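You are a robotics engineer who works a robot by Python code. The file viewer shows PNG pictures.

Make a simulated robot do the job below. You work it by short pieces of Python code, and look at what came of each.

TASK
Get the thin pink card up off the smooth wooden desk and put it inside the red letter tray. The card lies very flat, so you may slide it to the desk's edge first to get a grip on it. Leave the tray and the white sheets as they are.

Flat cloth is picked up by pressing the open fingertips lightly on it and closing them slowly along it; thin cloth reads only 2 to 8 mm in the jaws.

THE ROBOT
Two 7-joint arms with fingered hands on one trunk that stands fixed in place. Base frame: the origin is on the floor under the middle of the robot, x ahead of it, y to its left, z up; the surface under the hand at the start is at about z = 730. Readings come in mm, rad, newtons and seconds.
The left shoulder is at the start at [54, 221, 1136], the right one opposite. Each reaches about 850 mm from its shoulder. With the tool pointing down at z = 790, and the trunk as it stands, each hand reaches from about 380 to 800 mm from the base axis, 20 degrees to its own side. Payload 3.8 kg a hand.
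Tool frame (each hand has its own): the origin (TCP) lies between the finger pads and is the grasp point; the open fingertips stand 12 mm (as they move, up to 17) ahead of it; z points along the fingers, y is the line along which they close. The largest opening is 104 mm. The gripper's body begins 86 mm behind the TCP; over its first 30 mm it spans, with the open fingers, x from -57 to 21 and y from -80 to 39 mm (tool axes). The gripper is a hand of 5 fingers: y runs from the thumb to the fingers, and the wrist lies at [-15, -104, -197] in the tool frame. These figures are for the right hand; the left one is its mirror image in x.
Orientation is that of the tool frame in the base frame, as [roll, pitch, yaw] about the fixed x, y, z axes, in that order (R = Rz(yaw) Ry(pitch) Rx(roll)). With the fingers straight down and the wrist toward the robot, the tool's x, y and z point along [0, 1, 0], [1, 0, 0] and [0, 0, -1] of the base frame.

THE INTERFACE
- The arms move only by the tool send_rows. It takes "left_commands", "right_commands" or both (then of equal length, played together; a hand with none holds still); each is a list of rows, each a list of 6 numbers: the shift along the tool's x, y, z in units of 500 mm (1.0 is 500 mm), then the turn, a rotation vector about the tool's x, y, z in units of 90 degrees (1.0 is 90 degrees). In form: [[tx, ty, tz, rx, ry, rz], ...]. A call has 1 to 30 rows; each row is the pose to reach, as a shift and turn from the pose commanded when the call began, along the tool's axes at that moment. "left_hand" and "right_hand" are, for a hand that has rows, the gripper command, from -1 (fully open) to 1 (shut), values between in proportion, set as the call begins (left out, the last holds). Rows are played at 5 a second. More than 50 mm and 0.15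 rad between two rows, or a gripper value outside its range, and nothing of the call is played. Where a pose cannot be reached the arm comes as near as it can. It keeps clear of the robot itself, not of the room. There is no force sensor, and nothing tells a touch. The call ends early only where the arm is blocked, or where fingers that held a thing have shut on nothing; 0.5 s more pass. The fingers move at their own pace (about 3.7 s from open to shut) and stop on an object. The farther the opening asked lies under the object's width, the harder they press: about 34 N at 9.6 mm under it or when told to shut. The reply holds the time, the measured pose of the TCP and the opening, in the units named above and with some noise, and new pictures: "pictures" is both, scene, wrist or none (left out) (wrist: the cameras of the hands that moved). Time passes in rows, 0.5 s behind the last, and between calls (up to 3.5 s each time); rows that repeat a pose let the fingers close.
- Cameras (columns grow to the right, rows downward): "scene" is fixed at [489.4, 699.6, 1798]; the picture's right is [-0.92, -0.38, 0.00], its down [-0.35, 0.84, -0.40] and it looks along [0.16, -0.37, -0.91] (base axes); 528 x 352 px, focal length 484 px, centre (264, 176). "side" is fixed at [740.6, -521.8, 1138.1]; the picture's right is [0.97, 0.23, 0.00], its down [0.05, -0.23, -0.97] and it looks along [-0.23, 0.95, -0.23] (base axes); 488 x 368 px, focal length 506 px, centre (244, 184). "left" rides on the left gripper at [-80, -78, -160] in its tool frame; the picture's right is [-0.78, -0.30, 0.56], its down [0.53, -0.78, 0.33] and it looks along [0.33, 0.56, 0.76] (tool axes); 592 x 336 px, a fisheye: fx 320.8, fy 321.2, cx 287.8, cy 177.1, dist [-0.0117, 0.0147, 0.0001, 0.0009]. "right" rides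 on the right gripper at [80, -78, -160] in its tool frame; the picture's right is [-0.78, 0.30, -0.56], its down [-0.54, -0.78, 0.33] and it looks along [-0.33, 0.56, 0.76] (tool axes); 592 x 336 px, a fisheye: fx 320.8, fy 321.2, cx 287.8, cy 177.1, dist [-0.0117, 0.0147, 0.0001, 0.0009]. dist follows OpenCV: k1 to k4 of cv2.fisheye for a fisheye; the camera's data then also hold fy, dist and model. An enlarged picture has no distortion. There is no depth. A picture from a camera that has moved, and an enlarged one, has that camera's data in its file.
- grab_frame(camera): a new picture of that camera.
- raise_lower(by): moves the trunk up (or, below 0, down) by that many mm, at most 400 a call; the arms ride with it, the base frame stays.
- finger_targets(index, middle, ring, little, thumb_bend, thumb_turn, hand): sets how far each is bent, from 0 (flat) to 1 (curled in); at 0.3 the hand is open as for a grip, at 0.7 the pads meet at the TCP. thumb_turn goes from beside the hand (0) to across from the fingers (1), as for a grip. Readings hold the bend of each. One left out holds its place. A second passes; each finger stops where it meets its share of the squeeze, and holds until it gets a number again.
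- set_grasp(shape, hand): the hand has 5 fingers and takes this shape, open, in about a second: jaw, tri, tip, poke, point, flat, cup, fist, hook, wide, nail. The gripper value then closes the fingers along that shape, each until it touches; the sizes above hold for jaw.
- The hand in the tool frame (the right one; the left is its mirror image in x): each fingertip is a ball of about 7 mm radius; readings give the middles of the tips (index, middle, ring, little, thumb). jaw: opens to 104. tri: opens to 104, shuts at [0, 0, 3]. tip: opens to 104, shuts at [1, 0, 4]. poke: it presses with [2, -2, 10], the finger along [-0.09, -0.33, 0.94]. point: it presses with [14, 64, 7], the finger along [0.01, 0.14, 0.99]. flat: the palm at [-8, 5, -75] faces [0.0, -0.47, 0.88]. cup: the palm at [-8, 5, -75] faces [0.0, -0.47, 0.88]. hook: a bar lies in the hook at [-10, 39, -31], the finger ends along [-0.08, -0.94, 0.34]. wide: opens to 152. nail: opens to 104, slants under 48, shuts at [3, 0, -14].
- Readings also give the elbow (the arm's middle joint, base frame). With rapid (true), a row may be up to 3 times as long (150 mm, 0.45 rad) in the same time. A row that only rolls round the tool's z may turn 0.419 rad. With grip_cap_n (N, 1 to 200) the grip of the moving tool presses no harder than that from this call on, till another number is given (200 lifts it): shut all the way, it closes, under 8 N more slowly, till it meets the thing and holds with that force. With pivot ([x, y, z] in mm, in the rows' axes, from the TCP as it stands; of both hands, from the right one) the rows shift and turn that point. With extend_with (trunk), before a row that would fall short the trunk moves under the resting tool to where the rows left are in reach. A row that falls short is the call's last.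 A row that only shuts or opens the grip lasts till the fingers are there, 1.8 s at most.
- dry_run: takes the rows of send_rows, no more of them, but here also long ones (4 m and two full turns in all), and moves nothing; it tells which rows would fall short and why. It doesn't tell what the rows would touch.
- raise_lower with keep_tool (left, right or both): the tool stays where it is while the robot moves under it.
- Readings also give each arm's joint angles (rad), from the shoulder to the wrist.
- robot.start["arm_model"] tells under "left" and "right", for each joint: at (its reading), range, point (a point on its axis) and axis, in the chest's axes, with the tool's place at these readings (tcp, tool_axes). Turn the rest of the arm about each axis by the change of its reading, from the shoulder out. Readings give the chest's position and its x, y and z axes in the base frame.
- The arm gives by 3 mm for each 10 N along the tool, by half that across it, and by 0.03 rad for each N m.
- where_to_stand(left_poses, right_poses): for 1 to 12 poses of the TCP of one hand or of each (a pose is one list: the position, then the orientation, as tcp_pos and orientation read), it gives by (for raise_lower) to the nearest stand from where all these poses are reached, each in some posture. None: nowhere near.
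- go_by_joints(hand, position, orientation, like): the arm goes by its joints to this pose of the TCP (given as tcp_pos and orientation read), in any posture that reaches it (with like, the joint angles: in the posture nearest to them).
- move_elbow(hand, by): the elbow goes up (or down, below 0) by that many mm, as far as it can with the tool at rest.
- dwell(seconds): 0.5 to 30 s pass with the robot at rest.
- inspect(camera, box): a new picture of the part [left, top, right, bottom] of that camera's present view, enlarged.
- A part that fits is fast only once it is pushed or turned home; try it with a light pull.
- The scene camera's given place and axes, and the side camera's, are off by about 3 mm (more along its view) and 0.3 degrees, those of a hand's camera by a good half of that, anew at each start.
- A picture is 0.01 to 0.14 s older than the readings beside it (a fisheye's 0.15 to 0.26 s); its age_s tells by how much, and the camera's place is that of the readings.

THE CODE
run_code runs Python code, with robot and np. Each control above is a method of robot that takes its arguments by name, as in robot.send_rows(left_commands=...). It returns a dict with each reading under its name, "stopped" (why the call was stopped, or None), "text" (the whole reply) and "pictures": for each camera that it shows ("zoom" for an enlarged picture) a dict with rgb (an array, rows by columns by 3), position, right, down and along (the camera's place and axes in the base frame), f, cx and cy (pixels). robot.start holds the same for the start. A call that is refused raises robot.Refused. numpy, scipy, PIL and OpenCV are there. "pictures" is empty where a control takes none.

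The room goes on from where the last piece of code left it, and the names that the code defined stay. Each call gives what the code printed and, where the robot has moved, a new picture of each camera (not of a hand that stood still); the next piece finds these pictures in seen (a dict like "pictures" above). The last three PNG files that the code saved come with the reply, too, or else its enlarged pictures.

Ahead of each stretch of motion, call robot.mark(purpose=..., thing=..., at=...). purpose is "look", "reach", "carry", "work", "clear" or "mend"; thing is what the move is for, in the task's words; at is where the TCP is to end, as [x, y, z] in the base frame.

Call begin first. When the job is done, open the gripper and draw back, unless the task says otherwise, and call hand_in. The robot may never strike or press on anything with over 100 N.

Request:
begin()

```text
The code runs in /workdir/runs/start0.
time: 0.0
left_tcp_pos: [403.2, 439.0, 1045.6]
left_orientation: [-3.141, 0.0, 1.57]
left_gripper_width: 103.8
left_shape: jaw
left_bend: [0.3, 0.3, 0.3, 0.3, 0.3, 0.97]
left_fingertips: [[-6.0, 57.8, 2.7], [11.3, 59.4, 3.8], [27.9, 60.2, 0.1], [43.1, 57.4, -19.1], [0.3, -59.2, 1.8]]
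left_joint angles: [0.223, 0.984, 0.679, 2.126, 1.159, -1.831, 0.148]
left_elbow: [86.0, 474.8, 993.1]
right_tcp_pos: [423.9, 78.3, 1070.9]
right_orientation: [-3.141, 0.001, 1.572]
right_gripper_width: 103.7
right_shape: jaw
right_bend: [0.3, 0.3, 0.3, 0.3, 0.3, 0.97]
right_fingertips: [[5.6, 58.3, 3.0], [-11.1, 58.8, 3.9], [-27.9, 59.1, 0.1], [-42.2, 56.9, -19.0], [-1.0, -59.2, 1.5]]
right_joint angles: [1.672, 0.145, -1.145, 1.899, 0.951, -2.011, 1.457]
right_elbow: [347.2, -236.0, 1134.3]
trunk travel left (down, up): [-215.0, 241.0]
chest position: [14.1, 0.6, 1141.6]
chest axes: [[0.9883, 0.0, -0.1528], [0.0, 1.0, -0.0001], [0.1528, 0.0001, 0.9883]]
at 0 s; pictures: scene, right, left, side
```

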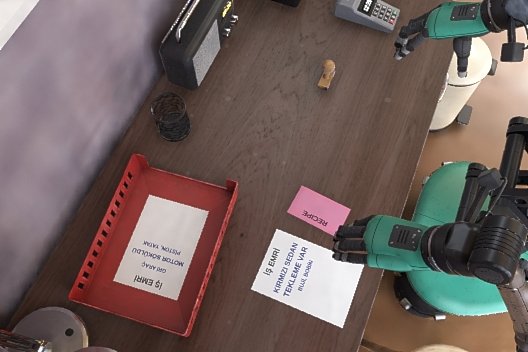

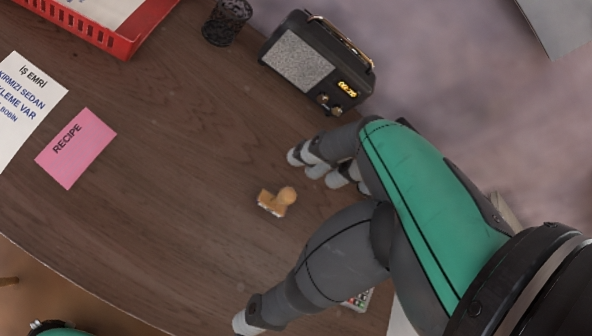

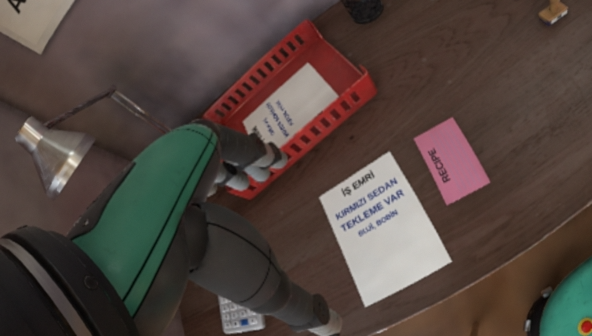

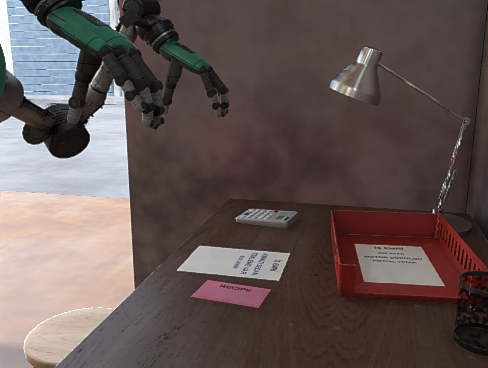

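```python
import numpy as np, cv2
from PIL import Image
S=robot.start
print(S.keys())
for k,p in S['pictures'].items():
    print(k,{a:(b if a!='rgb' else b.shape) for a,b in p.items()})
print(S['arm_model'])
r=robot.inspect(camera='scene',box=[240,150,420,330])
print({a:(b if a!='rgb' else b.shape) for a,b in r['pictures']['zoom'].items()})
z1=r['pictures']['zoom']
r=robot.inspect(camera='side',box=[120,220,320,340]); z2=r['pictures']['zoom']
r=robot.inspect(camera='left',box=[380,90,592,290]); z3=r['pictures']['zoom']
```

```text
dict_keys(['stopped', 'text', 'time', 'left_tcp_pos', 'left_orientation', 'left_gripper_width', 'left_shape', 'left_bend', 'left_fingertips', 'left_joint angles', 'left_elbow', 'right_tcp_pos', 'right_orientation', 'right_gripper_width', 'right_shape', 'right_bend', 'right_fingertips', 'right_joint angles', 'right_elbow', 'trunk travel left (down, up)', 'chest position', 'chest axes', 'pictures', 'arm_model'])
scene {'position': array([ 489.4,  699.6, 1798. ]), 'right': array([-0.9234, -0.3839,  0.    ]), 'down': array([-0.351 ,  0.8443, -0.4048]), 'along': array([ 0.1554, -0.3738, -0.9144]), 'f': 483.6, 'cx': 264.0, 'cy': 176.0, 'age_s': 0.024, 'rgb': (352, 528, 3)}
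right {'position': array([ 345.3,  157.4, 1229.6]), 'right': array([ 0.2975, -0.7759,  0.5562]), 'down': array([-0.7764, -0.5356, -0.3321]), 'along': array([ 0.5556, -0.333 , -0.7619]), 'f': 320.8, 'cx': 287.8, 'cy': 177.1, 'fy': 321.2, 'dist': array([-0.0117,  0.0147,  0.0001,  0.0009]), 'model': 'fisheye', 'age_s': 0.22, 'rgb': (336, 592, 3)}
left {'position': array([ 326.3,  359.4, 1207.6]), 'right': array([-0.2961, -0.7762, -0.5567]), 'down': array([-0.777 ,  0.5347, -0.3322]), 'along': array([ 0.5554,  0.3341, -0.7615]), 'f': 320.8, 'cx': 287.8, 'cy': 177.1, 'fy': 321.2, 'dist': array([-0.0117,  0.0147,  0.0001,  0.0009]), 'model': 'fisheye', 'age_s': 0.217, 'rgb': (336, 592, 3)}
side {'position': array([ 740.6, -521.8, 1138.1]), 'right': array([0.972 , 0.2349, 0.    ]), 'down': array([ 0.0549, -0.2271, -0.9723]), 'along': array([-0.2284,  0.9451, -0.2336]), 'f': 505.5, 'cx': 244.0, 'cy': 184.0, 'age_s': 0.037, 'rgb': (368, 488, 3)}
{'left': {'at': [0.2234, 0.98437, 0.67911, 2.12564, 1.15942, -1.83137, 0.14888], 'range': [[-1.15192, 2.96706], [-0.40143, 2.56563], [-2.56563, 2.56563], [0.03491, 2.51327], [-2.86234, 2.86234], [-2.00713, 2.00713], [-3.00197, 3.00197]], 'point': [[39.7, 151.9, 0.2], [39.7, 220.9, 0.3], [50.5, 293.9, -47.0], [94.6, 474.5, -137.1], [158.2, 485.8, -49.3], [265.6, 453.8, 143.6], [305.0, 453.8, 105.2]], 'axis': [[0.0, -1.0, -0.0001], [0.9751, 0.0, 0.2218], [-0.1227, -0.833, 0.5394], [0.7562, -0.4305, -0.4928], [-0.4816, 0.1435, -0.8645], [-0.1035, -0.9889, -0.1065], [-0.7168, -0.0001, 0.6973]], 'slides': [False, False, False, False, False, False, False], 'tcp': [399.0, 438.8, -35.4], 'tool_axes': [[0.0001, 1.0, 0.0002], [0.9883, -0.0001, 0.1528], [0.1528, 0.0002, -0.9883]]}, 'right': {'at': [1.67237, 0.14521, -1.14441, 1.89944, 0.95051, -2.0101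, 1.45735], 'range': [[-1.15192, 2.96706], [-0.40143, 2.56563], [-2.56563, 2.56563], [0.03491, 2.51327], [-2.86234, 2.86234], [-2.00713, 2.00713], [-3.00197, 3.00197]], 'point': [[39.7, -152.2, 0.2], [39.7, -221.3, 0.2], [126.0, -233.9, 9.0], [329.8, -236.8, 42.1], [333.7, -137.9, 87.8], [281.6, 62.7, 170.2], [321.0, 62.7, 131.9]], 'axis': [[0.0, -1.0, -0.0001], [0.1016, 0.0001, -0.9948], [0.9844, -0.1446, 0.1005], [-0.152, -0.4093, 0.8996], [-0.2335, 0.8993, 0.3697], [0.6931, -0.1127, 0.712], [0.7165, 0.0, -0.6976]], 'slides': [False, False, False, False, False, False, False], 'tcp': [414.9, 77.7, -8.8], 'tool_axes': [[-0.0004, 1.0, -0.0004], [0.9883, 0.0004, 0.1524], [0.1524, -0.0003, -0.9883]]}}
{'position': array([ 489.4,  699.6, 1798. ]), 'right': array([-0.9234, -0.3839,  0.    ]), 'down': array([-0.351 ,  0.8443, -0.4048]), 'along': array([ 0.1554, -0.3738, -0.9144]), 'f': 945.6, 'cx': 134.9, 'cy': 50.8, 'age_s': 0.024, 'rgb': (352, 528, 3)}
at 0 s; pictures: 002_zoom.png, 003_zoom.png, 004_zoom.png
```

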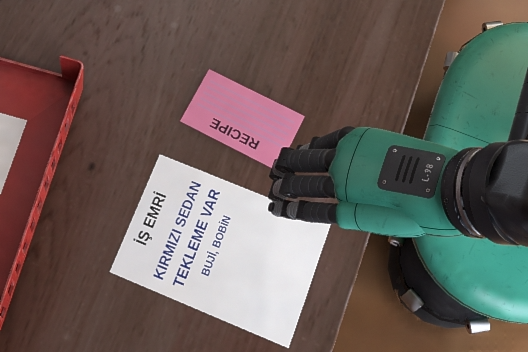

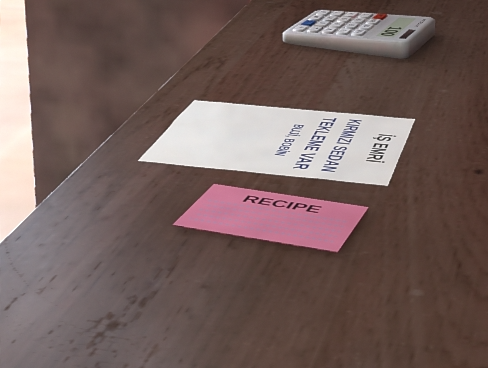

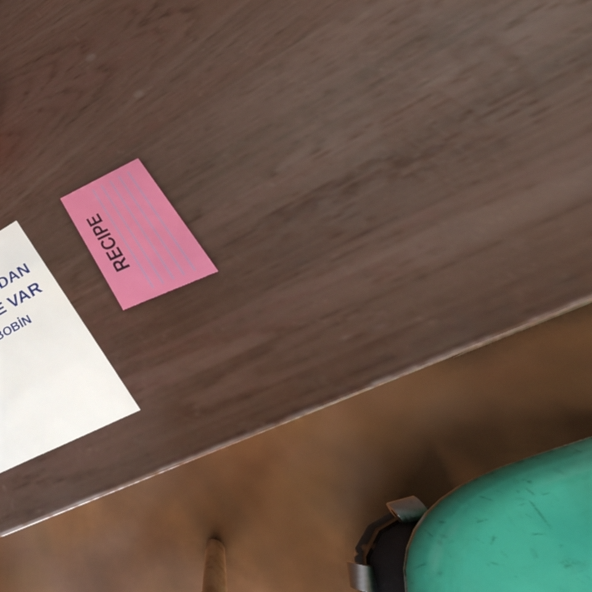

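```python
def ray(p,u,v):
    if p.get('model')=='fisheye':
        K=np.array([[p['f'],0,p['cx']],[0,p['fy'],p['cy']],[0,0,1]])
        x,y=cv2.fisheye.undistortPoints(np.array([[[u,v]]],float),K,np.array(p['dist']).reshape(4,1))[0,0]
    else:
        x=(u-p['cx'])/p['f']; y=(v-p['cy'])/p.get('fy',p['f'])
    d=np.array(p['along'])+x*np.array(p['right'])+y*np.array(p['down'])
    return np.array(p['position'],float),d/np.linalg.norm(d)
def onz(p,u,v,z):
    o,d=ray(p,u,v); return o+d*(z-o[2])/d[2]
def tri(*rs):
    A=np.zeros((3,3));b=np.zeros(3)
    for o,d in rs:
        M=np.eye(3)-np.outer(d,d);A+=M;b+=M@o
    x=np.linalg.solve(A,b)
    return x,[round(float(np.linalg.norm(np.cross(x-o,d))),1) for o,d in rs]
def proj(p,X):
    d=np.array(X,float)-p['position']; c=np.array([d@p['right'],d@p['down'],d@p['along']])
    if p.get('model')=='fisheye':
        K=np.array([[p['f'],0,p['cx']],[0,p['fy'],p['cy']],[0,0,1]])
        return cv2.fisheye.distortPoints(np.array([[[c[0]/c[2],c[1]/c[2]]]]),K,np.array(p['dist']).reshape(4,1))[0,0]
    return np.array([p['cx']+p['f']*c[0]/c[2],p['cy']+p.get('fy',p['f'])*c[1]/c[2]])
np.set_printoptions(precision=1,suppress=True)
# corners: far-right(A), far-left(B), near-left(C), near-right(D)
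sc=dict(A=(209,69),B=(180,121),D=(304.5,116))
sd=dict(A=(338,252),B=(368.5,207),C=(213,184),D=(173,224.5))
lf=dict(A=(138.5,158),B=(61,199),C=(124,310),D=(218,271))
for k in 'ABCD':
    rs=[ray(z2,*sd[k]),ray(z3,*lf[k])]+([ray(z1,*sc[k])] if k in sc else [])
    print(k,tri(*rs),onz(z2,*sd[k],730),onz(z3,*lf[k],730),onz(z1,*sc[k],730) if k in sc else '')
print('sheet')
print(tri(ray(z1,159.5,154.5),ray(z2,387.5,186),ray(z3,17,221)),tri(ray(z2,138,160.5),ray(z3,140,409)),tri(ray(z1,110,271),ray(z2,414.5,119)),tri(ray(z1,289,348),ray(z2,193,100)))
print('edge')
for uv in [(445,0),(420,78),(365,256),(333,351)]: print(onz(z1,*uv,730))
for uv in [(0,243),(100,143),(250,0)]: print(onz(z2,*uv,730))
for uv in [(0,534),(300,413),(591,297)]: print(onz(z3,*uv,730))
```

```text
A (array([579.7, 253. , 732.1]), [1.8, 3.7, 2.6]) [578.8 253.4 730. ] [584.3 254.4 730. ] [577.7 250.7 730. ]
B (array([587.3, 328.8, 732.1]), [1.7, 3.1, 1.9]) [586.3 329.6 730. ] [591.4 330.3 730. ] [585.9 327.1 730. ]
C (array([461.9, 342.1, 731.1]), [3.0, 3.0]) [459.  341.7 730. ] [465.  343.3 730. ] 
D (array([453.4, 266.3, 732. ]), [1.7, 4.3, 3.2]) [452.  266.8 730. ] [457.7 268.  730. ] [450.4 263.9 730. ]
sheet
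(array([594.2, 375.7, 729.5]), [1.4, 2.0, 3.1]) (array([386.2, 375.9, 729. ]), [3.2, 3.2]) (array([592.9, 522.4, 728.5]), [0.4, 0.4]) (array([381.2, 523.9, 727.6]), [0.1, 0.1])
edge
[335.6  47.5 730. ]
[335.9 163.  730. ]
[334.4 397.  730. ]
[336.3 508.9 730. ]
[342.1 210.2 730. ]
[339.3 399.3 730. ]
[340.8 861.4 730. ]
[345.  530.1 730. ]
[345.2 289.1 730. ]
[344.6 128.7 730. ]
at 0 s; pictures: none, as the robot has not moved
```

```python
t1=robot.inspect(camera='scene',box=[30,140,290,345])['pictures']['zoom']
t2=robot.inspect(camera='side',box=[310,180,488,320])['pictures']['zoom']
t3=robot.inspect(camera='left',box=[190,5,390,205])['pictures']['zoom']
```

```text
at 0 s; pictures: 005_zoom.png, 006_zoom.png, 007_zoom.png
```

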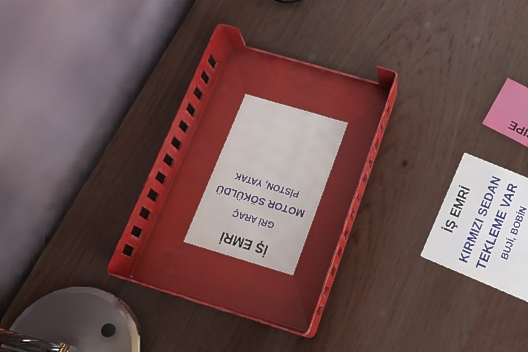

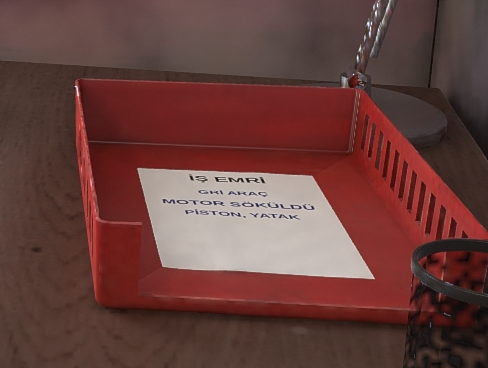

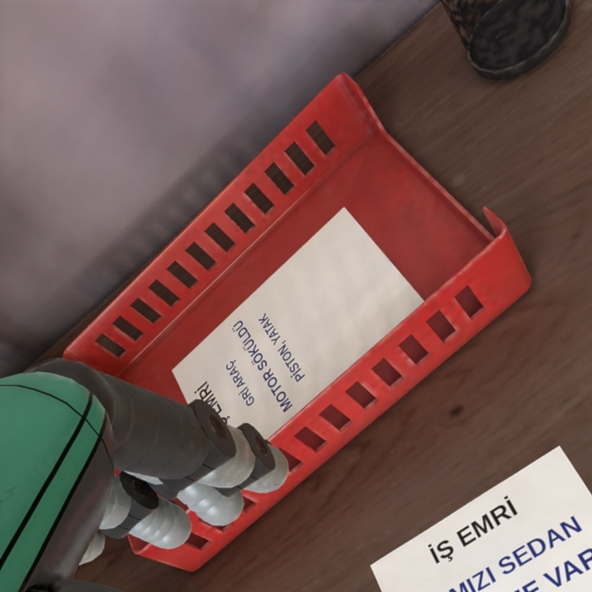

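```python
print('near-front top',tri(ray(t1,396,72),ray(t2,98,221),ray(t3,506,229)))
print('near-back top',tri(ray(t1,309,335),ray(t2,77,80)))
print('far-back top',tri(ray(t1,108,272),ray(t2,359,89),ray(t3,64,352)))
print('far-front top',tri(ray(t1,219,24),ray(t3,342,73)))
print('sheet',tri(ray(t1,245.5,94),ray(t2,375,279),ray(t3,345,207)),tri(ray(t1,348,122),ray(t2,162,267)),tri(ray(t1,294,275),ray(t2,137,168)),tri(ray(t1,184,242),ray(t2,312,176),ray(t3,172,369)))
print('near front bottom',tri(ray(t2,97,305),ray(t3,531,287)))
from scipy.spatial.transform import Rotation as Rot, Slerp
from scipy.optimize import least_squares
M=S['arm_model']['left']
def fk(q,cp,ca,M=M,allp=False):
    R=np.eye(3);t=np.zeros(3);pts=[]
    for i in range(7):
        a=np.array(M['axis'][i]);a/=np.linalg.norm(a);p=np.array(M['point'][i])
        pts.append(R@p+t)
        Ri=Rot.from_rotvec(a*(q[i]-M['at'][i])).as_matrix()
        t=t+R@(p-Ri@p);R=R@Ri
    C=np.array(ca).T
    P=C@(R@np.array(M['tcp'])+t)+cp; Rt=C@R@np.array(M['tool_axes']).T
    if allp: return P,Rt,[C@p+cp for p in pts]
    return P,Rt
cp0=np.array(S['chest position']);ca0=np.array(S['chest axes'])
print(fk(S['left_joint angles'],cp0,ca0,allp=True))
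rg=np.array(M['range'])
def ik(P,R,q0,cp=cp0,ca=ca0):
    def f(q):
        p,r=fk(q,cp,ca)
        return np.r_[p-P,300*Rot.from_matrix(r@R.T).as_rotvec(),0.5*(q-q0)]
    s=least_squares(f,np.clip(q0,rg[:,0]+.021,rg[:,1]-.021),bounds=(rg[:,0]+.02,rg[:,1]-.02))
    return s.x,np.linalg.norm(s.fun[:6])
def ori(pitch,yaw,roll=0):
    # z points 'pitch' deg below horizontal, heading yaw; y up-ish
    p=np.radians(pitch);y=np.radians(yaw)
    z=np.array([np.cos(p)*np.cos(y),np.cos(p)*np.sin(y),-np.sin(p)]);x=np.array([-np.sin(y),np.cos(y),0])
    return np.c_[x,np.cross(z,x),z]@Rot.from_euler('z',roll,degrees=True).as_matrix()
def rpy(R): return list(Rot.from_matrix(R).as_euler('xyz'))
q0=np.array(S['left_joint angles'])
np.set_printoptions(precision=2,suppress=True)
for pitch in (0,10,20,30):
  for yaw in (0,-20,-40):
    R=ori(pitch,yaw);P=np.array([315,290,732.])
    q,e=ik(P,R,q0)
    w=robot.where_to_stand(left_poses=[list(P)+rpy(R)])
    print(pitch,yaw,q,round(e,1),w['text'][:200].replace('\n',' | '))
```

```text
near-front top (array([710.6, 328.2, 795.1]), [1.4, 3.0, 3.4])
near-back top (array([670.8, 666.7, 790.9]), [0.2, 0.2])
far-back top (array([921.1, 693.5, 794.5]), [1.4, 3.5, 2.5])
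far-front top (array([957.5, 356.4, 797.9]), [1.5, 1.5])
sheet (array([901.6, 414.9, 734.2]), [1.2, 2.3, 2.2]) (array([753.7, 396.5, 734.1]), [0.8, 0.8]) (array([730.1, 607.1, 732. ]), [0.6, 0.6]) (array([878.8, 623.9, 733.9]), [0.4, 3.1, 3.0])
near front bottom (array([712.7, 334.6, 730.7]), [3.0, 3.0])
(array([ 403.1,  439.4, 1045.4]), array([[ 0.,  1.,  0.],
       [ 1., -0.,  0.],
       [ 0.,  0., -1.]]), [array([  53.4,  152.5, 1135.7]), array([  53.4,  221.5, 1135.8]), array([  56.8,  294.5, 1087.4]), array([ 86.6, 475. , 991.5]), array([ 162.9,  486.3, 1068.5]), array([ 298.6,  454.3, 1242.7]), array([ 331.6,  454.3, 1198.7])])
0 0 [-0.46  0.28 -0.08  1.36  0.29  1.47 -0.01] 0.0 by: -100.0
0 -20 [-0.38  0.5  -0.17  1.26  0.25  1.56  0.22] 0.0 by: -100.0
0 -40 [ 0.02 -0.07  0.91  1.09  2.16 -1.99 -2.06] 0.0 by: -100.0
10 0 [-0.59  0.32 -0.05  1.56  0.34  1.24 -0.05] 0.0 by: 0.0
10 -20 [-0.53  0.58 -0.14  1.46  0.28  1.34  0.18] 0.0 by: 0.0
10 -40 [ 0.07 -0.2   1.11  1.29  1.89 -1.99 -1.93] 0.0 by: -100.0
20 0 [-0.71  0.35 -0.02  1.75  0.39  1.01 -0.09] 0.0 by: 0.0
20 -20 [-0.67  0.65 -0.08  1.64  0.33  1.11  0.15] 0.0 by: 0.0
20 -40 [ 0.04 -0.25  1.13  1.48  1.76 -1.92 -1.86] 0.0 by: 0.0
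30 0 [-0.82  0.36  0.03  1.92  0.45  0.76 -0.13] 0.0 by: 0.0
30 -20 [-0.32 -0.38  0.86  1.81  1.92 -1.37 -1.95] 0.0 by: 0.0
30 -40 [-0.06 -0.26  1.04  1.65  1.7  -1.79 -1.8 ] 0.0 by: 0.0
at 0 s; pictures: scene, side
```

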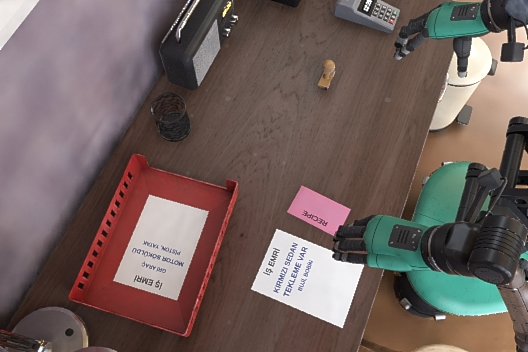

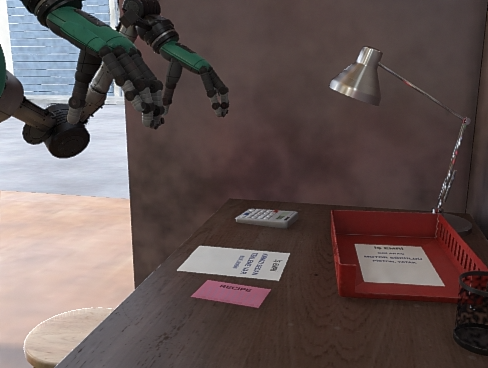

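```python
def pose(P,R): return [float(v) for v in list(P)+rpy(R)]
sl=[pose([542,292,745],ori(90,-6)),pose([378,292,745],ori(90,-6))]
pin=[pose([270,305,735],ori(12,-6)),pose([316,300,731],ori(12,-6)),pose([330,300,860],ori(35,0))]
for nm,pl in dict(a=[pose([810,460,815],ori(50,22))],b=[pose([800,460,790],ori(35,22))],c=[pose([780,450,755],ori(60,22))],d=[pose([770,450,750],ori(75,22))],e=[pose([830,480,810],ori(45,22))]).items():
    print(nm,robot.where_to_stand(left_poses=pl)['text'],robot.where_to_stand(left_poses=sl+pin+pl)['text'])
print(robot.where_to_stand(left_poses=sl)['text'],robot.where_to_stand(left_poses=pin)['text'])
P=S['pictures']
for z in (450,500,600): print(onz(P['side'],68,335,z),onz(P['side'],23,345,z))
e1=robot.inspect(camera='side',box=[0,250,160,368])['pictures']['zoom']
e2=robot.inspect(camera='left',box=[470,200,570,300])['pictures']['zoom']
e3=robot.inspect(camera='side',box=[185,262,277,330])['pictures']['zoom']
```

```text
a by: -200.0 by: None
b by: -200.0 by: None
c by: -200.0 by: None
d by: -200.0 by: None
e by: -200.0 by: None
by: 0.0 by: 0.0
[ 17.86 522.72 450.  ] [-64.77 453.56 450.  ]
[ 70.38 446.82 500.  ] [ -6.25 382.69 500.  ]
[175.41 295.02 600.  ] [110.79 240.94 600.  ]
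at 0 s; pictures: scene, side, 033_zoom.png, 034_zoom.png, 035_zoom.png
```

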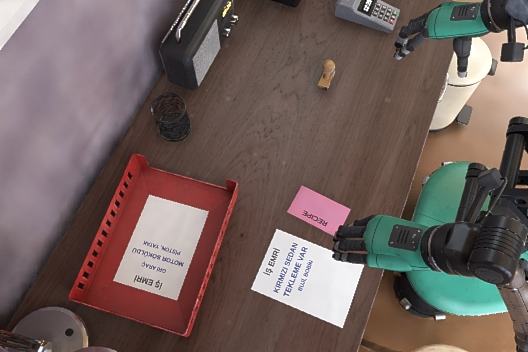

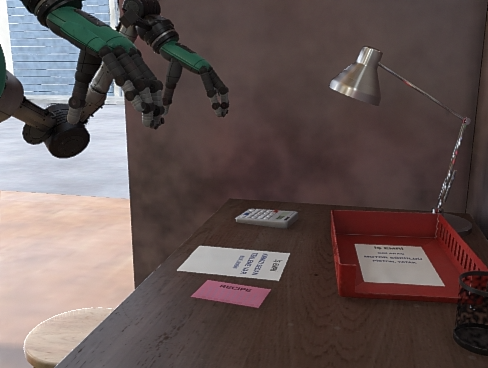

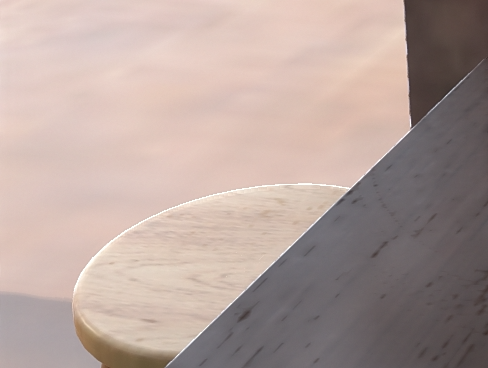

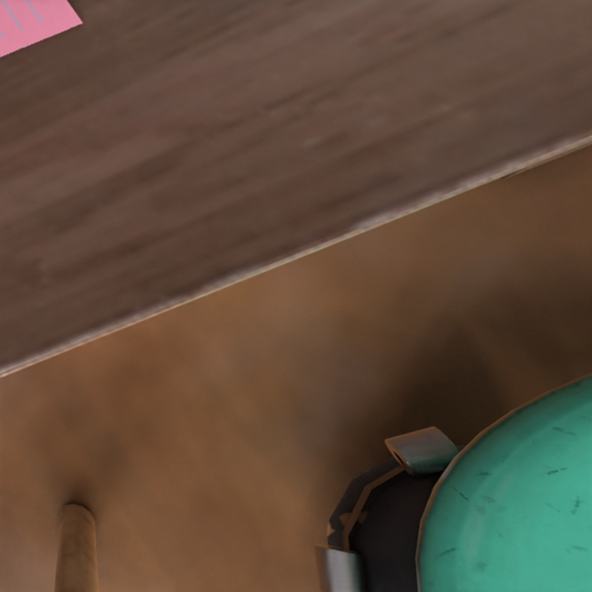

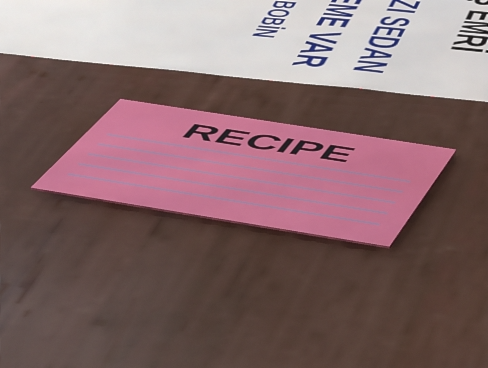

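```python
pl=[pose([800,460,790],ori(40,22))]
for nm,ps in [('sl0',[sl[0]]),('sl1',[sl[1]]),('p0',[pin[0]]),('p1',[pin[1]]),('p2',[pin[2]])]:
    print(nm,robot.where_to_stand(left_poses=ps+pl)['text'])
for yaw in (-20,-35):
    print(yaw,robot.where_to_stand(left_poses=[pose([275,315,735],ori(12,yaw)),pose([316,300,731],ori(12,yaw))]+pl)['text'])
cur=dict(P=np.array(S['left_tcp_pos'],float),R=Rot.from_euler('xyz',S['left_orientation']).as_matrix())
def torows(poses,c=None):
    c=c or cur
    return [[float(v) for v in np.r_[c['R'].T@(np.array(P)-c['P'])/500,Rot.from_matrix(c['R'].T@R).as_rotvec()/(np.pi/2)]] for P,R in poses]
way=[([540,290,790],ori(90,-6)),([542,290,742],ori(90,-6)),([378,290,742],ori(90,-6)),([370,290,790],ori(85,-6)),([300,300,790],ori(55,-6)),([265,305,760],ori(30,-6)),([265,305,732],ori(12,-6)),([316,300,731],ori(12,-6)),([310,300,770],ori(15,-6)),([330,310,880],ori(35,0)),([500,370,900],ori(40,15)),([700,430,880],ori(40,22)),([800,460,850],ori(40,22))]
r=robot.dry_run(left_commands=torows(way));print(r['text'])
print(onz(e2,77,508,0))
```

```text
sl0 by: -200.0
sl1 by: None
p0 by: -200.0
p1 by: -200.0
p2 by: None
-20 by: -200.0
-35 by: -200.0
every row is in reach
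left fingertips at the last pose, as now bent (base frame): [[839.0, 470.0, 893.0], [834.0, 486.0, 893.0], [825.0, 501.0, 897.0], [805.0, 508.0, 907.0], [767.0, 447.0, 804.0]]
[241.44 421.01   0.  ]
at 0 s; pictures: scene, side
```

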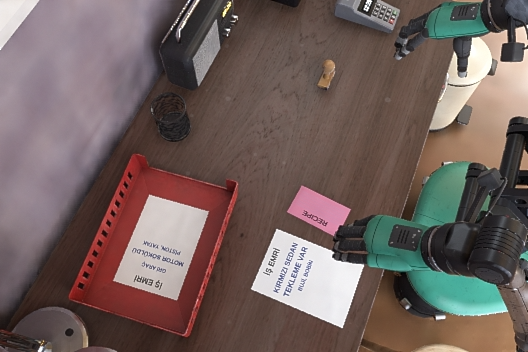

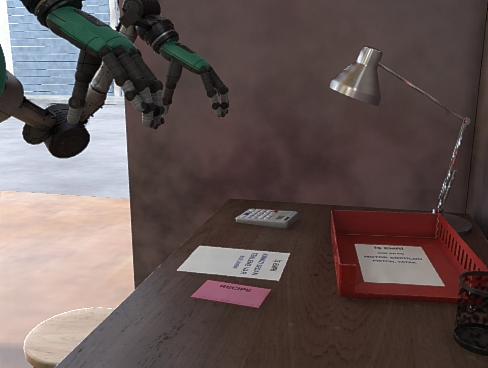

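```python
from scipy.interpolate import PchipInterpolator
def path(way,step=40,rstep=0.125,c=None,ease=True,nmin=2):
    c=c or cur
    Ps=np.array([c['P']]+[np.array(w[0],float) for w in way]);Rs=[c['R']]+[w[1] for w in way]
    rv=np.array([Rot.from_matrix(c['R'].T@R).as_rotvec() for R in Rs])
    d=np.maximum(np.linalg.norm(np.diff(Ps,axis=0),axis=1)/step,np.linalg.norm(np.diff(rv,axis=0),axis=1)/rstep)
    s=np.r_[0,np.cumsum(np.maximum(d,1e-3))]
    fP=PchipInterpolator(s,Ps);fR=PchipInterpolator(s,rv)
    n=max(nmin,int(np.ceil(s[-1])))
    while True:
        w=np.ones(n)
        if ease and n>=5: w[0]=w[-1]=0.4;w[1]=w[-2]=0.75
        t=np.cumsum(w)/w.sum()*s[-1];t[-1]=s[-1]
        out=[(fP(x),c['R']@Rot.from_rotvec(fR(x)).as_matrix()) for x in t]
        al=[(c['P'],c['R'])]+out
        mp=max(np.linalg.norm(a[0]-b[0]) for a,b in zip(al,al[1:]));mr=max(Rot.from_matrix(a[1].T@b[1]).magnitude() for a,b in zip(al,al[1:]))
        if mp<=min(49,step*1.15) and mr<=min(0.147,rstep*1.15): return out
        n+=1
last=None
def show(r):
    global last; last=r
    P=np.array(r['left_tcp_pos']);R=Rot.from_euler('xyz',r['left_orientation']).as_matrix()
    print('t',r['time'],'stopped',r['stopped'],'tcp',P,'err',P-cur['P'],'rot err',np.degrees(Rot.from_matrix(cur['R'].T@R).as_rotvec()),'w',r['left_gripper_width'])
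    print(' bend',r['left_bend'],'tips',r['left_fingertips'])
    print(' tips base',np.round(P+np.array(r['left_fingertips'])@R.T,1).tolist())
    print(' q',r['left_joint angles'],'elbow',r['left_elbow'],'chest',r.get('chest position'))
def go(way,hand=None,step=40,rstep=0.125,hold=0,ease=True,nmin=2,**kw):
    ps=path(way,step,rstep,ease=ease,nmin=nmin);ps+= [ps[-1]]*hold
    assert len(ps)<=30,len(ps)
    if hand is not None: kw['left_hand']=float(hand)
    r=robot.send_rows(left_commands=torows(ps),**kw)
    cur['P'],cur['R']=np.array(ps[-1][0]),ps[-1][1]
    print(len(ps),'rows');show(r)
    if r['stopped']: print(r['text'])
    return r
def gv(w): return 1-2*w/104
robot.mark(purpose='reach',thing='pink card',at=[542,290,740])
r=go([([515,312,860],ori(90,-5)),([542,290,768],ori(90,-6))],hand=gv(32))
```

```text
10 rows
t 3.2 stopped None tcp [542.8 290.3 770.4] err [0.8 0.3 2.4] rot err [-0.21 -0.23 -0.11] w 31.8
 bend [0.57, 0.58, 0.57, 0.58, 0.58, 1.0] tips [[-5.9, 23.4, 4.7], [10.3, 23.0, 3.5], [27.2, 23.6, 0.3], [42.2, 25.8, -12.0], [-0.3, -23.8, 3.5]]
 tips base [[565.5, 282.0, 765.8], [566.7, 298.2, 766.9], [569.1, 314.9, 770.1], [572.8, 329.7, 782.3], [519.1, 292.4, 766.8]]
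 q [0.365, 0.749, -0.279, 1.799, 0.616, -1.126, 0.288] elbow [126.3, 413.6, 925.6] chest [13.9, 0.5, 1142.0]
at 3 s; pictures: scene, left, side
```

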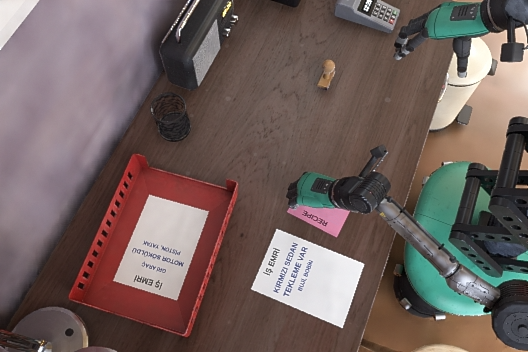

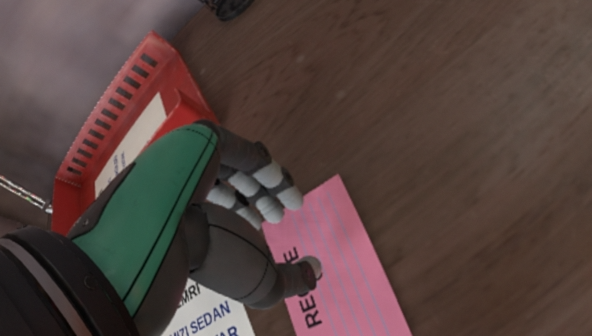

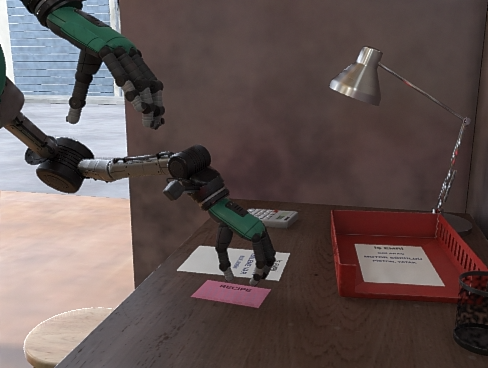

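```python
a1=robot.inspect(camera='left',box=[240,150,426,336])
print(a1['text'])
a1=a1['pictures']['zoom']
a2=robot.inspect(camera='side',box=[185,245,285,320])['pictures']['zoom']
for X in [(579.7,253,731),(587.3,328.8,731),(453.4,266.3,731)]: print(proj(a1,X),proj(a2,X))
for X in [[565.5, 282.0, 765.8],[519.1, 292.4, 766.8]]: print(proj(a1,X),proj(a2,X))
print(a1['position'])
```

```text
2.74 times; it has an f, cx and cy of its own
[299.75  80.65] [361.   305.79]
[ 82.99 219.66] [422.07 216.33]
[569.23 615.71] [ 31.72 251.11]
[168.38 150.41] [339.7  175.84]
[215.88 351.5 ] [222.49 149.32]
[458.6 219.6 931.7]
at 3 s; pictures: 048_zoom.png, 049_zoom.png
```

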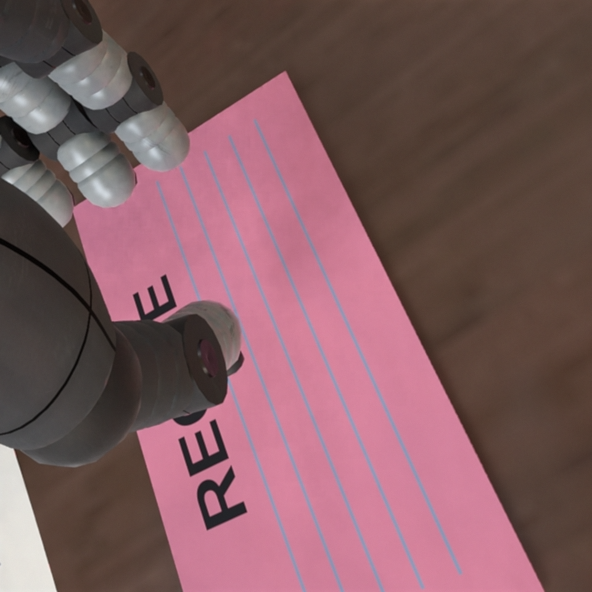

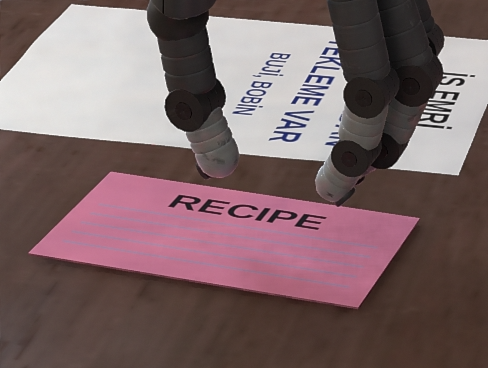

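```python
for z in (728,731,734):
    A=onz(a1,286,71,z);B=onz(a1,73,206,z);A2=onz(a1,544,591,z);B2=onz(a1,183,591,z)
    u=(A-A2)/np.linalg.norm(A-A2)
    print(z,A,B,np.linalg.norm(A-B),np.cross(u,B2-A2)[2],np.degrees(np.arctan2(u[1],u[0])))
print(tri(ray(a1,286,71),ray(a2,358,307)),tri(ray(a1,73,206),ray(a2,419.5,218)))
print(tri(ray(a1,286,71),ray(z3,138.5,158)),tri(ray(a1,73,206),ray(z3,61,199)))
print(tri(ray(a1,286,71),ray(z1,209,69)),tri(ray(a1,73,206),ray(z1,180,121)))
print(tri(ray(a1,163,143),ray(a2,334,186)),tri(ray(a1,210,335),ray(a2,217,158)))
```

```text
728 [586.58 255.18 728.  ] [595.27 331.81 728.  ] 77.11902456141829 77.62306658170827 -6.018511201448055
731 [584.7  254.66 731.  ] [593.26 330.16 731.  ] 75.98325100381271 76.47986972483484 -6.018511201448056
734 [582.81 254.13 734.  ] [591.25 328.51 734.  ] 74.84747744620714 75.33667286796141 -6.0185112014480575
(array([580.86, 252.97, 732.52]), [2.7, 2.7]) (array([588.62, 326.58, 733.63]), [2.7, 2.7])
(array([583.93, 254.61, 731.51]), [0.4, 0.4]) (array([592.16, 330.17, 730.77]), [1.1, 1.1])
(array([577.87, 253.85, 739.98]), [1.3, 1.3]) (array([587.2 , 327.96, 736.61]), [2.3, 2.3])
(array([565.85, 280.96, 764.48]), [2.9, 2.9]) (array([520.14, 290.4 , 766.14]), [3.0, 3.0])
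at 3 s; pictures: none, as the robot has not moved
```

```python
Rs=ori(90,-6)
ps=[([542,290,z],Rs) for z in (757,749,744,741.5,740)]
r=robot.send_rows(left_commands=torows(ps));cur['P']=np.array(ps[-1][0],float);show(r)
b2=robot.inspect(camera='side',box=[185,245,285,320])['pictures']['zoom']
b1=robot.inspect(camera='left',box=[240,150,426,336])['pictures']['zoom'];print(b1['position'])
```

```text
t 4.4 stopped None tcp [542.7 289.3 745.2] err [ 0.7 -0.7  5.2] rot err [-0.26 -0.23 -0.11] w 31.8
 bend [0.57, 0.58, 0.57, 0.58, 0.58, 1.0] tips [[-5.9, 23.4, 4.7], [10.3, 23.0, 3.5], [27.2, 23.6, 0.3], [42.2, 25.8, -12.0], [-0.3, -23.8, 3.5]]
 tips base [[565.4, 281.0, 740.6], [566.6, 297.2, 741.8], [569.0, 313.9, 744.9], [572.6, 328.7, 757.1], [519.0, 291.4, 741.6]]
 q [0.349, 0.724, -0.3, 1.749, 0.59, -1.066, 0.276] elbow [124.0, 409.6, 924.7] chest [14.5, -1.9, 1143.7]
[458.2 218.9 905.7]
at 4 s; pictures: scene, left, side, 051_zoom.png, 052_zoom.png
```

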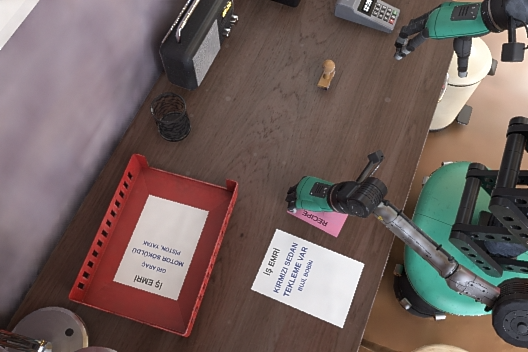

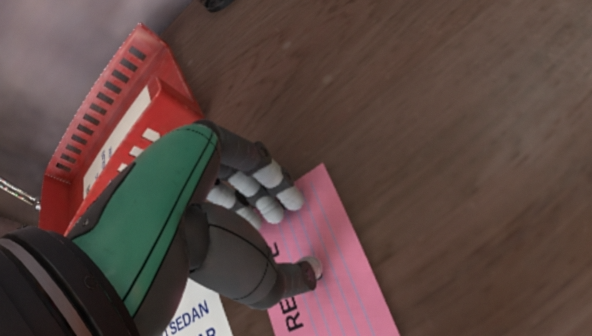

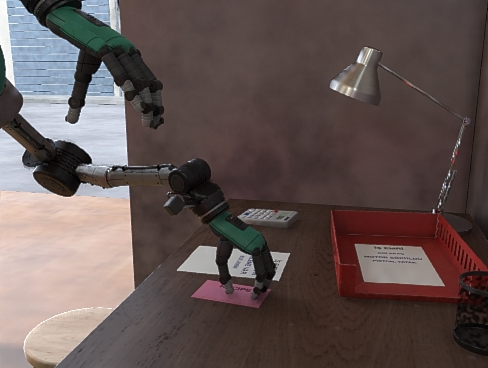

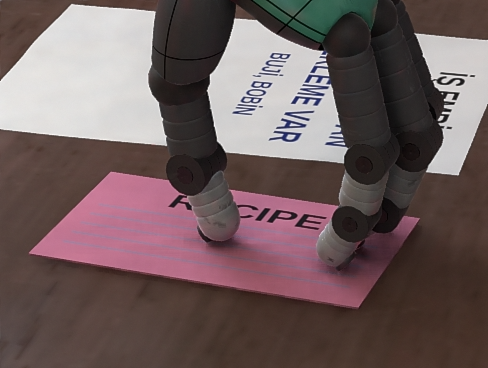

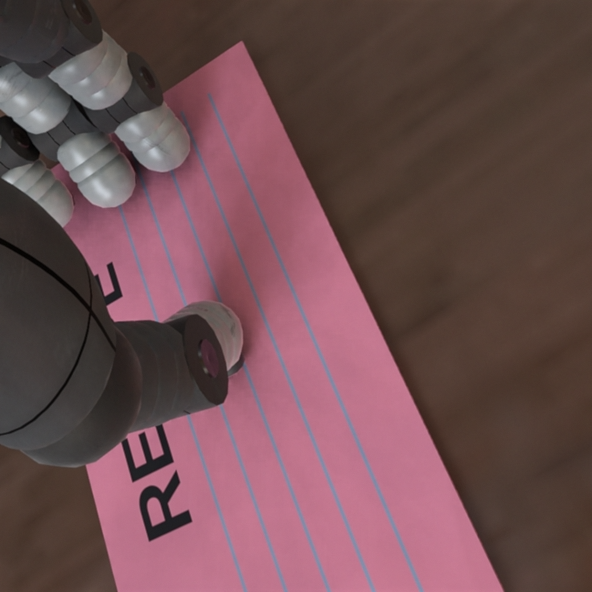

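```python
print(last['chest axes'])
robot.mark(purpose='work',thing='pink card',at=[378,290,740])
ps=[([x,290,740],Rs) for x in (537,527,514,502)]
r=robot.send_rows(left_commands=torows(ps));cur['P']=np.array(ps[-1][0],float);show(r)
c2=robot.inspect(camera='side',box=[160,245,280,335])['pictures']['zoom']
c1=robot.inspect(camera='left',box=[240,150,426,336])['pictures']['zoom'];print(c1['position'])
```

```text
[[0.9885, 0.0001, -0.1515], [0.0, 1.0, 0.0002], [0.1515, -0.0002, 0.9885]]
t 5.7 stopped None tcp [504.9 289.  744.4] err [ 2.9 -1.   4.4] rot err [-0.32 -0.23 -0.23] w 30.5
 bend [0.58, 0.58, 0.57, 0.58, 0.58, 1.0] tips [[-5.4, 22.6, 3.9], [10.3, 23.0, 3.5], [27.2, 23.6, 0.3], [42.2, 25.8, -12.0], [-0.1, -23.3, 3.4]]
 tips base [[526.9, 281.3, 740.6], [528.8, 296.9, 741.0], [531.1, 313.7, 744.1], [534.8, 328.4, 756.4], [481.7, 291.2, 740.9]]
 q [0.188, 0.791, -0.234, 1.901, 0.579, -1.054, 0.339] elbow [90.6, 423.1, 928.4] chest [14.9, -2.0, 1143.6]
[417.8 218.8 906.1]
at 6 s; pictures: scene, left, side, 055_zoom.png, 056_zoom.png
```

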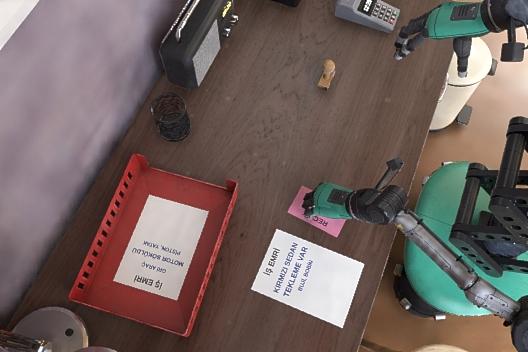

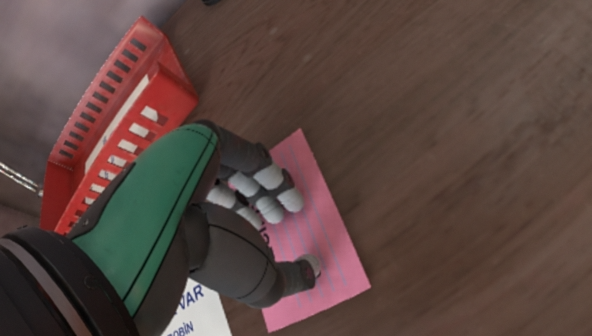

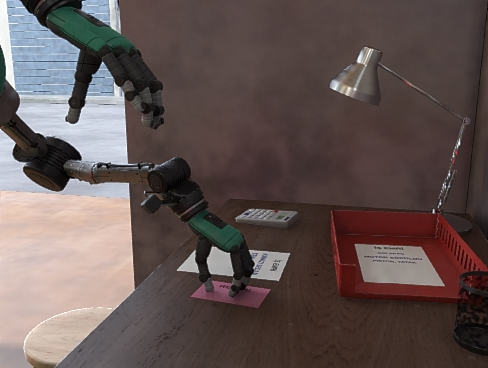

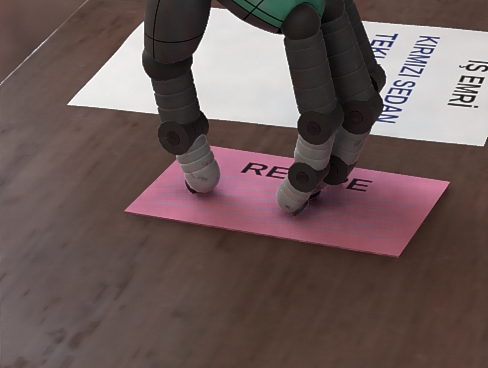

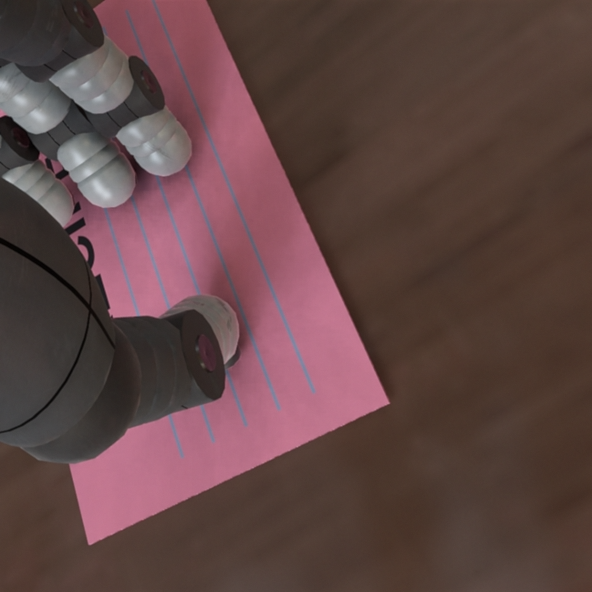

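```python
print('card D,C',onz(c1,389.5,404,731),onz(c1,89,545,731))
robot.mark(purpose='mend',thing='pink card',at=[475,292,716])
r=go([([501,290,750],Rs),([496,290,760],ori(88,-6))],step=10)
r=robot.finger_targets(index=0.2,middle=0.2,ring=0.2,little=0.2,thumb_bend=0.2,thumb_turn=0.0,hand='left');show(r)
d2=robot.grab_frame(camera='side')
```

```text
card D,C [455.23 268.01 731.  ] [463.08 343.57 731.  ]
3 rows
t 7.4 stopped None tcp [496.2 290.4 759.7] err [ 0.2  0.4 -0.3] rot err [ 0.08  0.   -0.11] w 31.2
 bend [0.58, 0.58, 0.57, 0.58, 0.58, 1.0] tips [[-5.6, 23.3, 3.8], [10.3, 23.0, 3.5], [27.2, 23.6, 0.3], [42.2, 25.8, -12.0], [0.4, -25.7, 2.3]]
 tips base [[518.9, 282.4, 756.7], [520.2, 298.3, 757.0], [522.5, 315.0, 760.2], [525.8, 329.8, 772.6], [470.8, 293.4, 756.5]]
 q [0.138, 0.82, -0.19, 1.974, 0.576, -1.056, 0.367] elbow [75.5, 431.3, 934.4] chest [14.8, 0.8, 1141.6]
t 8.7 stopped None tcp [496.  290.4 759.5] err [ 0.   0.4 -0.5] rot err [ 0.08  0.   -0.11] w 131.0
 bend [0.22, 0.2, 0.2, 0.22, 0.22, 0.62] tips [[-7.2, 71.1, -3.3], [10.8, 76.3, -0.3], [29.2, 73.5, -5.1], [46.0, 63.3, -24.1], [-57.2, -67.2, -14.4]]
 tips base [[565.8, 276.0, 765.2], [573.0, 293.3, 762.4], [571.9, 311.9, 767.1], [562.8, 329.7, 785.7], [422.8, 240.4, 771.6]]
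 q [0.136, 0.82, -0.19, 1.974, 0.576, -1.056, 0.367] elbow [76.8, 430.8, 935.8] chest [14.7, 0.8, 1141.6]
at 9 s; pictures: scene, left, side
```

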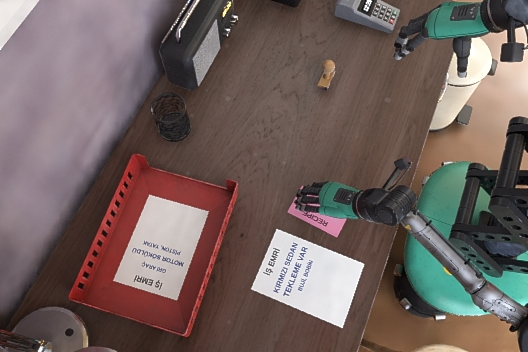

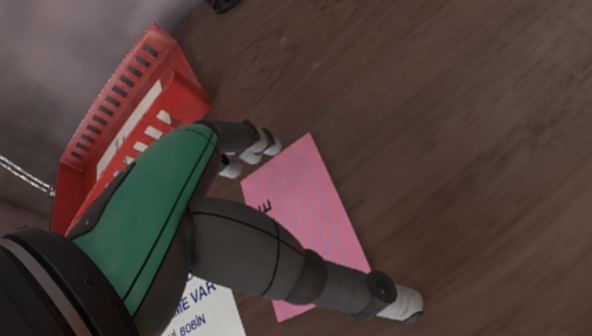

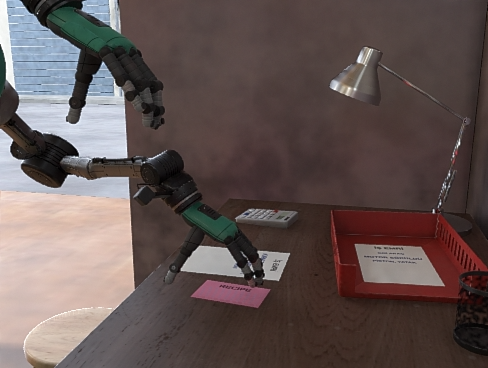

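```python
r=robot.dwell(seconds=0.5);show(r)
d2=robot.inspect(camera='side',box=[150,200,290,305])['pictures']['zoom']
d3=robot.inspect(camera='side',box=[215,240,295,300])['pictures']['zoom']
```

```text
t 9.2 stopped None tcp [496.  290.4 759.5] err [ 0.   0.4 -0.5] rot err [ 0.08  0.   -0.11] w 140.1
 bend [0.2, 0.2, 0.2, 0.21, 0.22, 0.42] tips [[-7.9, 73.2, -3.6], [10.8, 76.3, -0.3], [29.2, 73.5, -5.1], [46.0, 63.3, -24.1], [-82.0, -60.3, -34.2]]
 tips base [[567.8, 275.0, 765.6], [573.0, 293.3, 762.4], [571.9, 311.9, 767.1], [562.8, 329.7, 785.7], [426.5, 215.1, 791.7]]
 q [0.136, 0.82, -0.19, 1.974, 0.576, -1.056, 0.367] elbow [76.8, 430.8, 935.8] chest [14.7, 0.8, 1141.6]
at 9 s; pictures: scene, left, side, 063_zoom.png, 064_zoom.png
```

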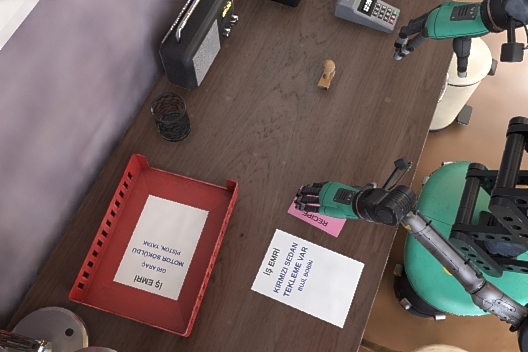

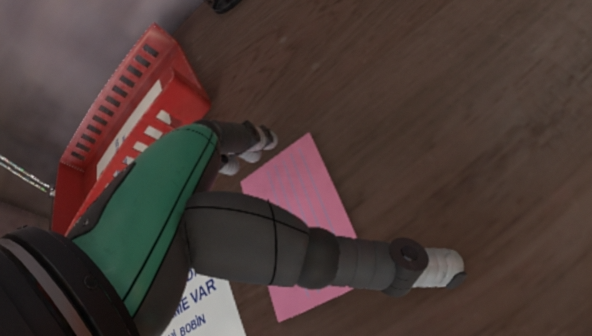

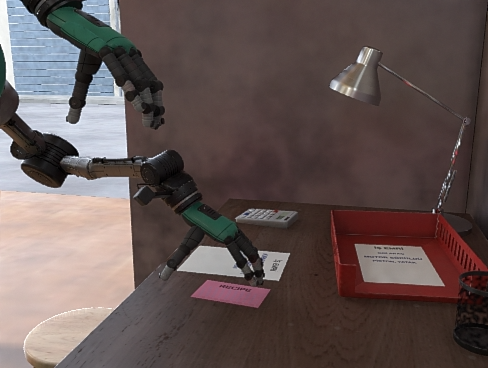

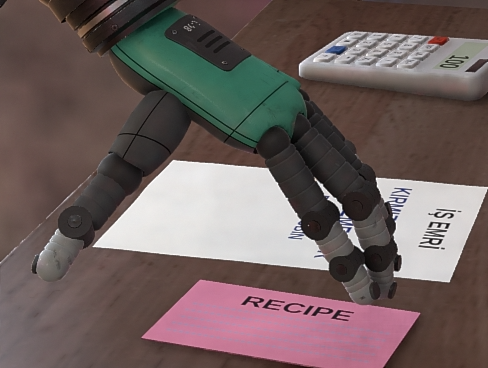

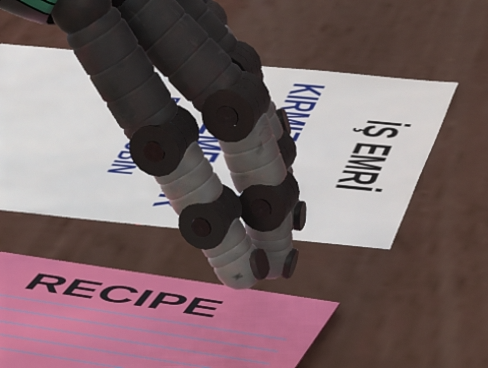

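```python
ti=np.array([-7.9,73.2,-3.6]);tm=np.array([10.8,76.3,-0.3]);tc=(ti+tm)/2
Rp=ori(80,-6)@Rot.from_euler('y',7,degrees=True).as_matrix()
if abs((Rp@(ti-tm))[2])>2: Rp=ori(80,-6)@Rot.from_euler('y',-7,degrees=True).as_matrix()
print('level',(Rp@(ti-tm))[2])
def padpose(x,y,z): return (np.array([x,y,z])-Rp@tc,Rp)
print(robot.dry_run(left_commands=torows([padpose(555,296,748),padpose(555,296,735),padpose(470,296,735),padpose(388,296,735)]))['text'])
robot.mark(purpose='reach',thing='pink card',at=[float(v) for v in padpose(555,296,735)[0]])
r=go([padpose(560,294,758),padpose(555,296,746)],step=10,rstep=0.06)
P=np.array(r['left_tcp_pos']);tb=P+np.array(r['left_fingertips'])@Rp.T
if tb[4,2]>tb[1,2]+20:
    ps=[padpose(555,296,z) for z in (741,737.5,735)]
    r=robot.send_rows(left_commands=torows(ps));cur['P']=np.array(ps[-1][0],float);show(r)
d3=robot.inspect(camera='side',box=[185,245,285,320])['pictures']['zoom']
```

```text
level 0.44299798063050905
every row is in reach
left fingertips at the last pose, as now bent (base frame): [[386.0, 287.0, 736.0], [391.0, 306.0, 735.0], [388.0, 323.0, 742.0], [377.0, 339.0, 761.0], [244.0, 224.0, 733.0]]
6 rows
t 11.0 stopped None tcp [482.2 303.5 731.4] err [0.17 1.04 0.46] rot err [-0.11  0.03  0.09] w 153.9
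 bend [0.2, 0.2, 0.2, 0.19, 0.24, 0.01] tips [[-7.9, 73.2, -3.6], [10.8, 76.3, -0.3], [29.2, 73.5, -5.1], [46.0, 63.3, -24.1], [-108.0, -36.2, -83.8]]
 tips base [[552.5, 287.7, 746.8], [557.7, 306.2, 746.4], [555.7, 324.2, 752.8], [543.5, 339.9, 771.6], [422.1, 191.8, 793.9]]
 q [-0.063, 0.784, -0.154, 2.023, 0.272, -0.859, 0.442] elbow [38.6, 422.9, 925.2] chest [14.7, 0.8, 1141.6]
t 12.1 stopped None tcp [481.8 304.  722.1] err [-0.23  1.54  2.16] rot err [-0.56  0.03  0.03] w 153.9
 bend [0.2, 0.19, 0.2, 0.19, 0.24, 0.01] tips [[-7.9, 73.2, -3.6], [11.1, 76.8, -0.4], [29.2, 73.5, -5.1], [46.0, 63.3, -24.1], [-108.0, -36.2, -83.8]]
 tips base [[552.0, 288.2, 738.1], [557.7, 306.9, 737.9], [555.1, 324.7, 744.1], [542.8, 340.4, 762.8], [421.2, 192.3, 784.2]]
 q [-0.07, 0.766, -0.162, 2.0, 0.246, -0.826, 0.443] elbow [35.2, 419.3, 922.3] chest [14.3, 0.7, 1141.7]
at 12 s; pictures: scene, left, side, 069_zoom.png
```

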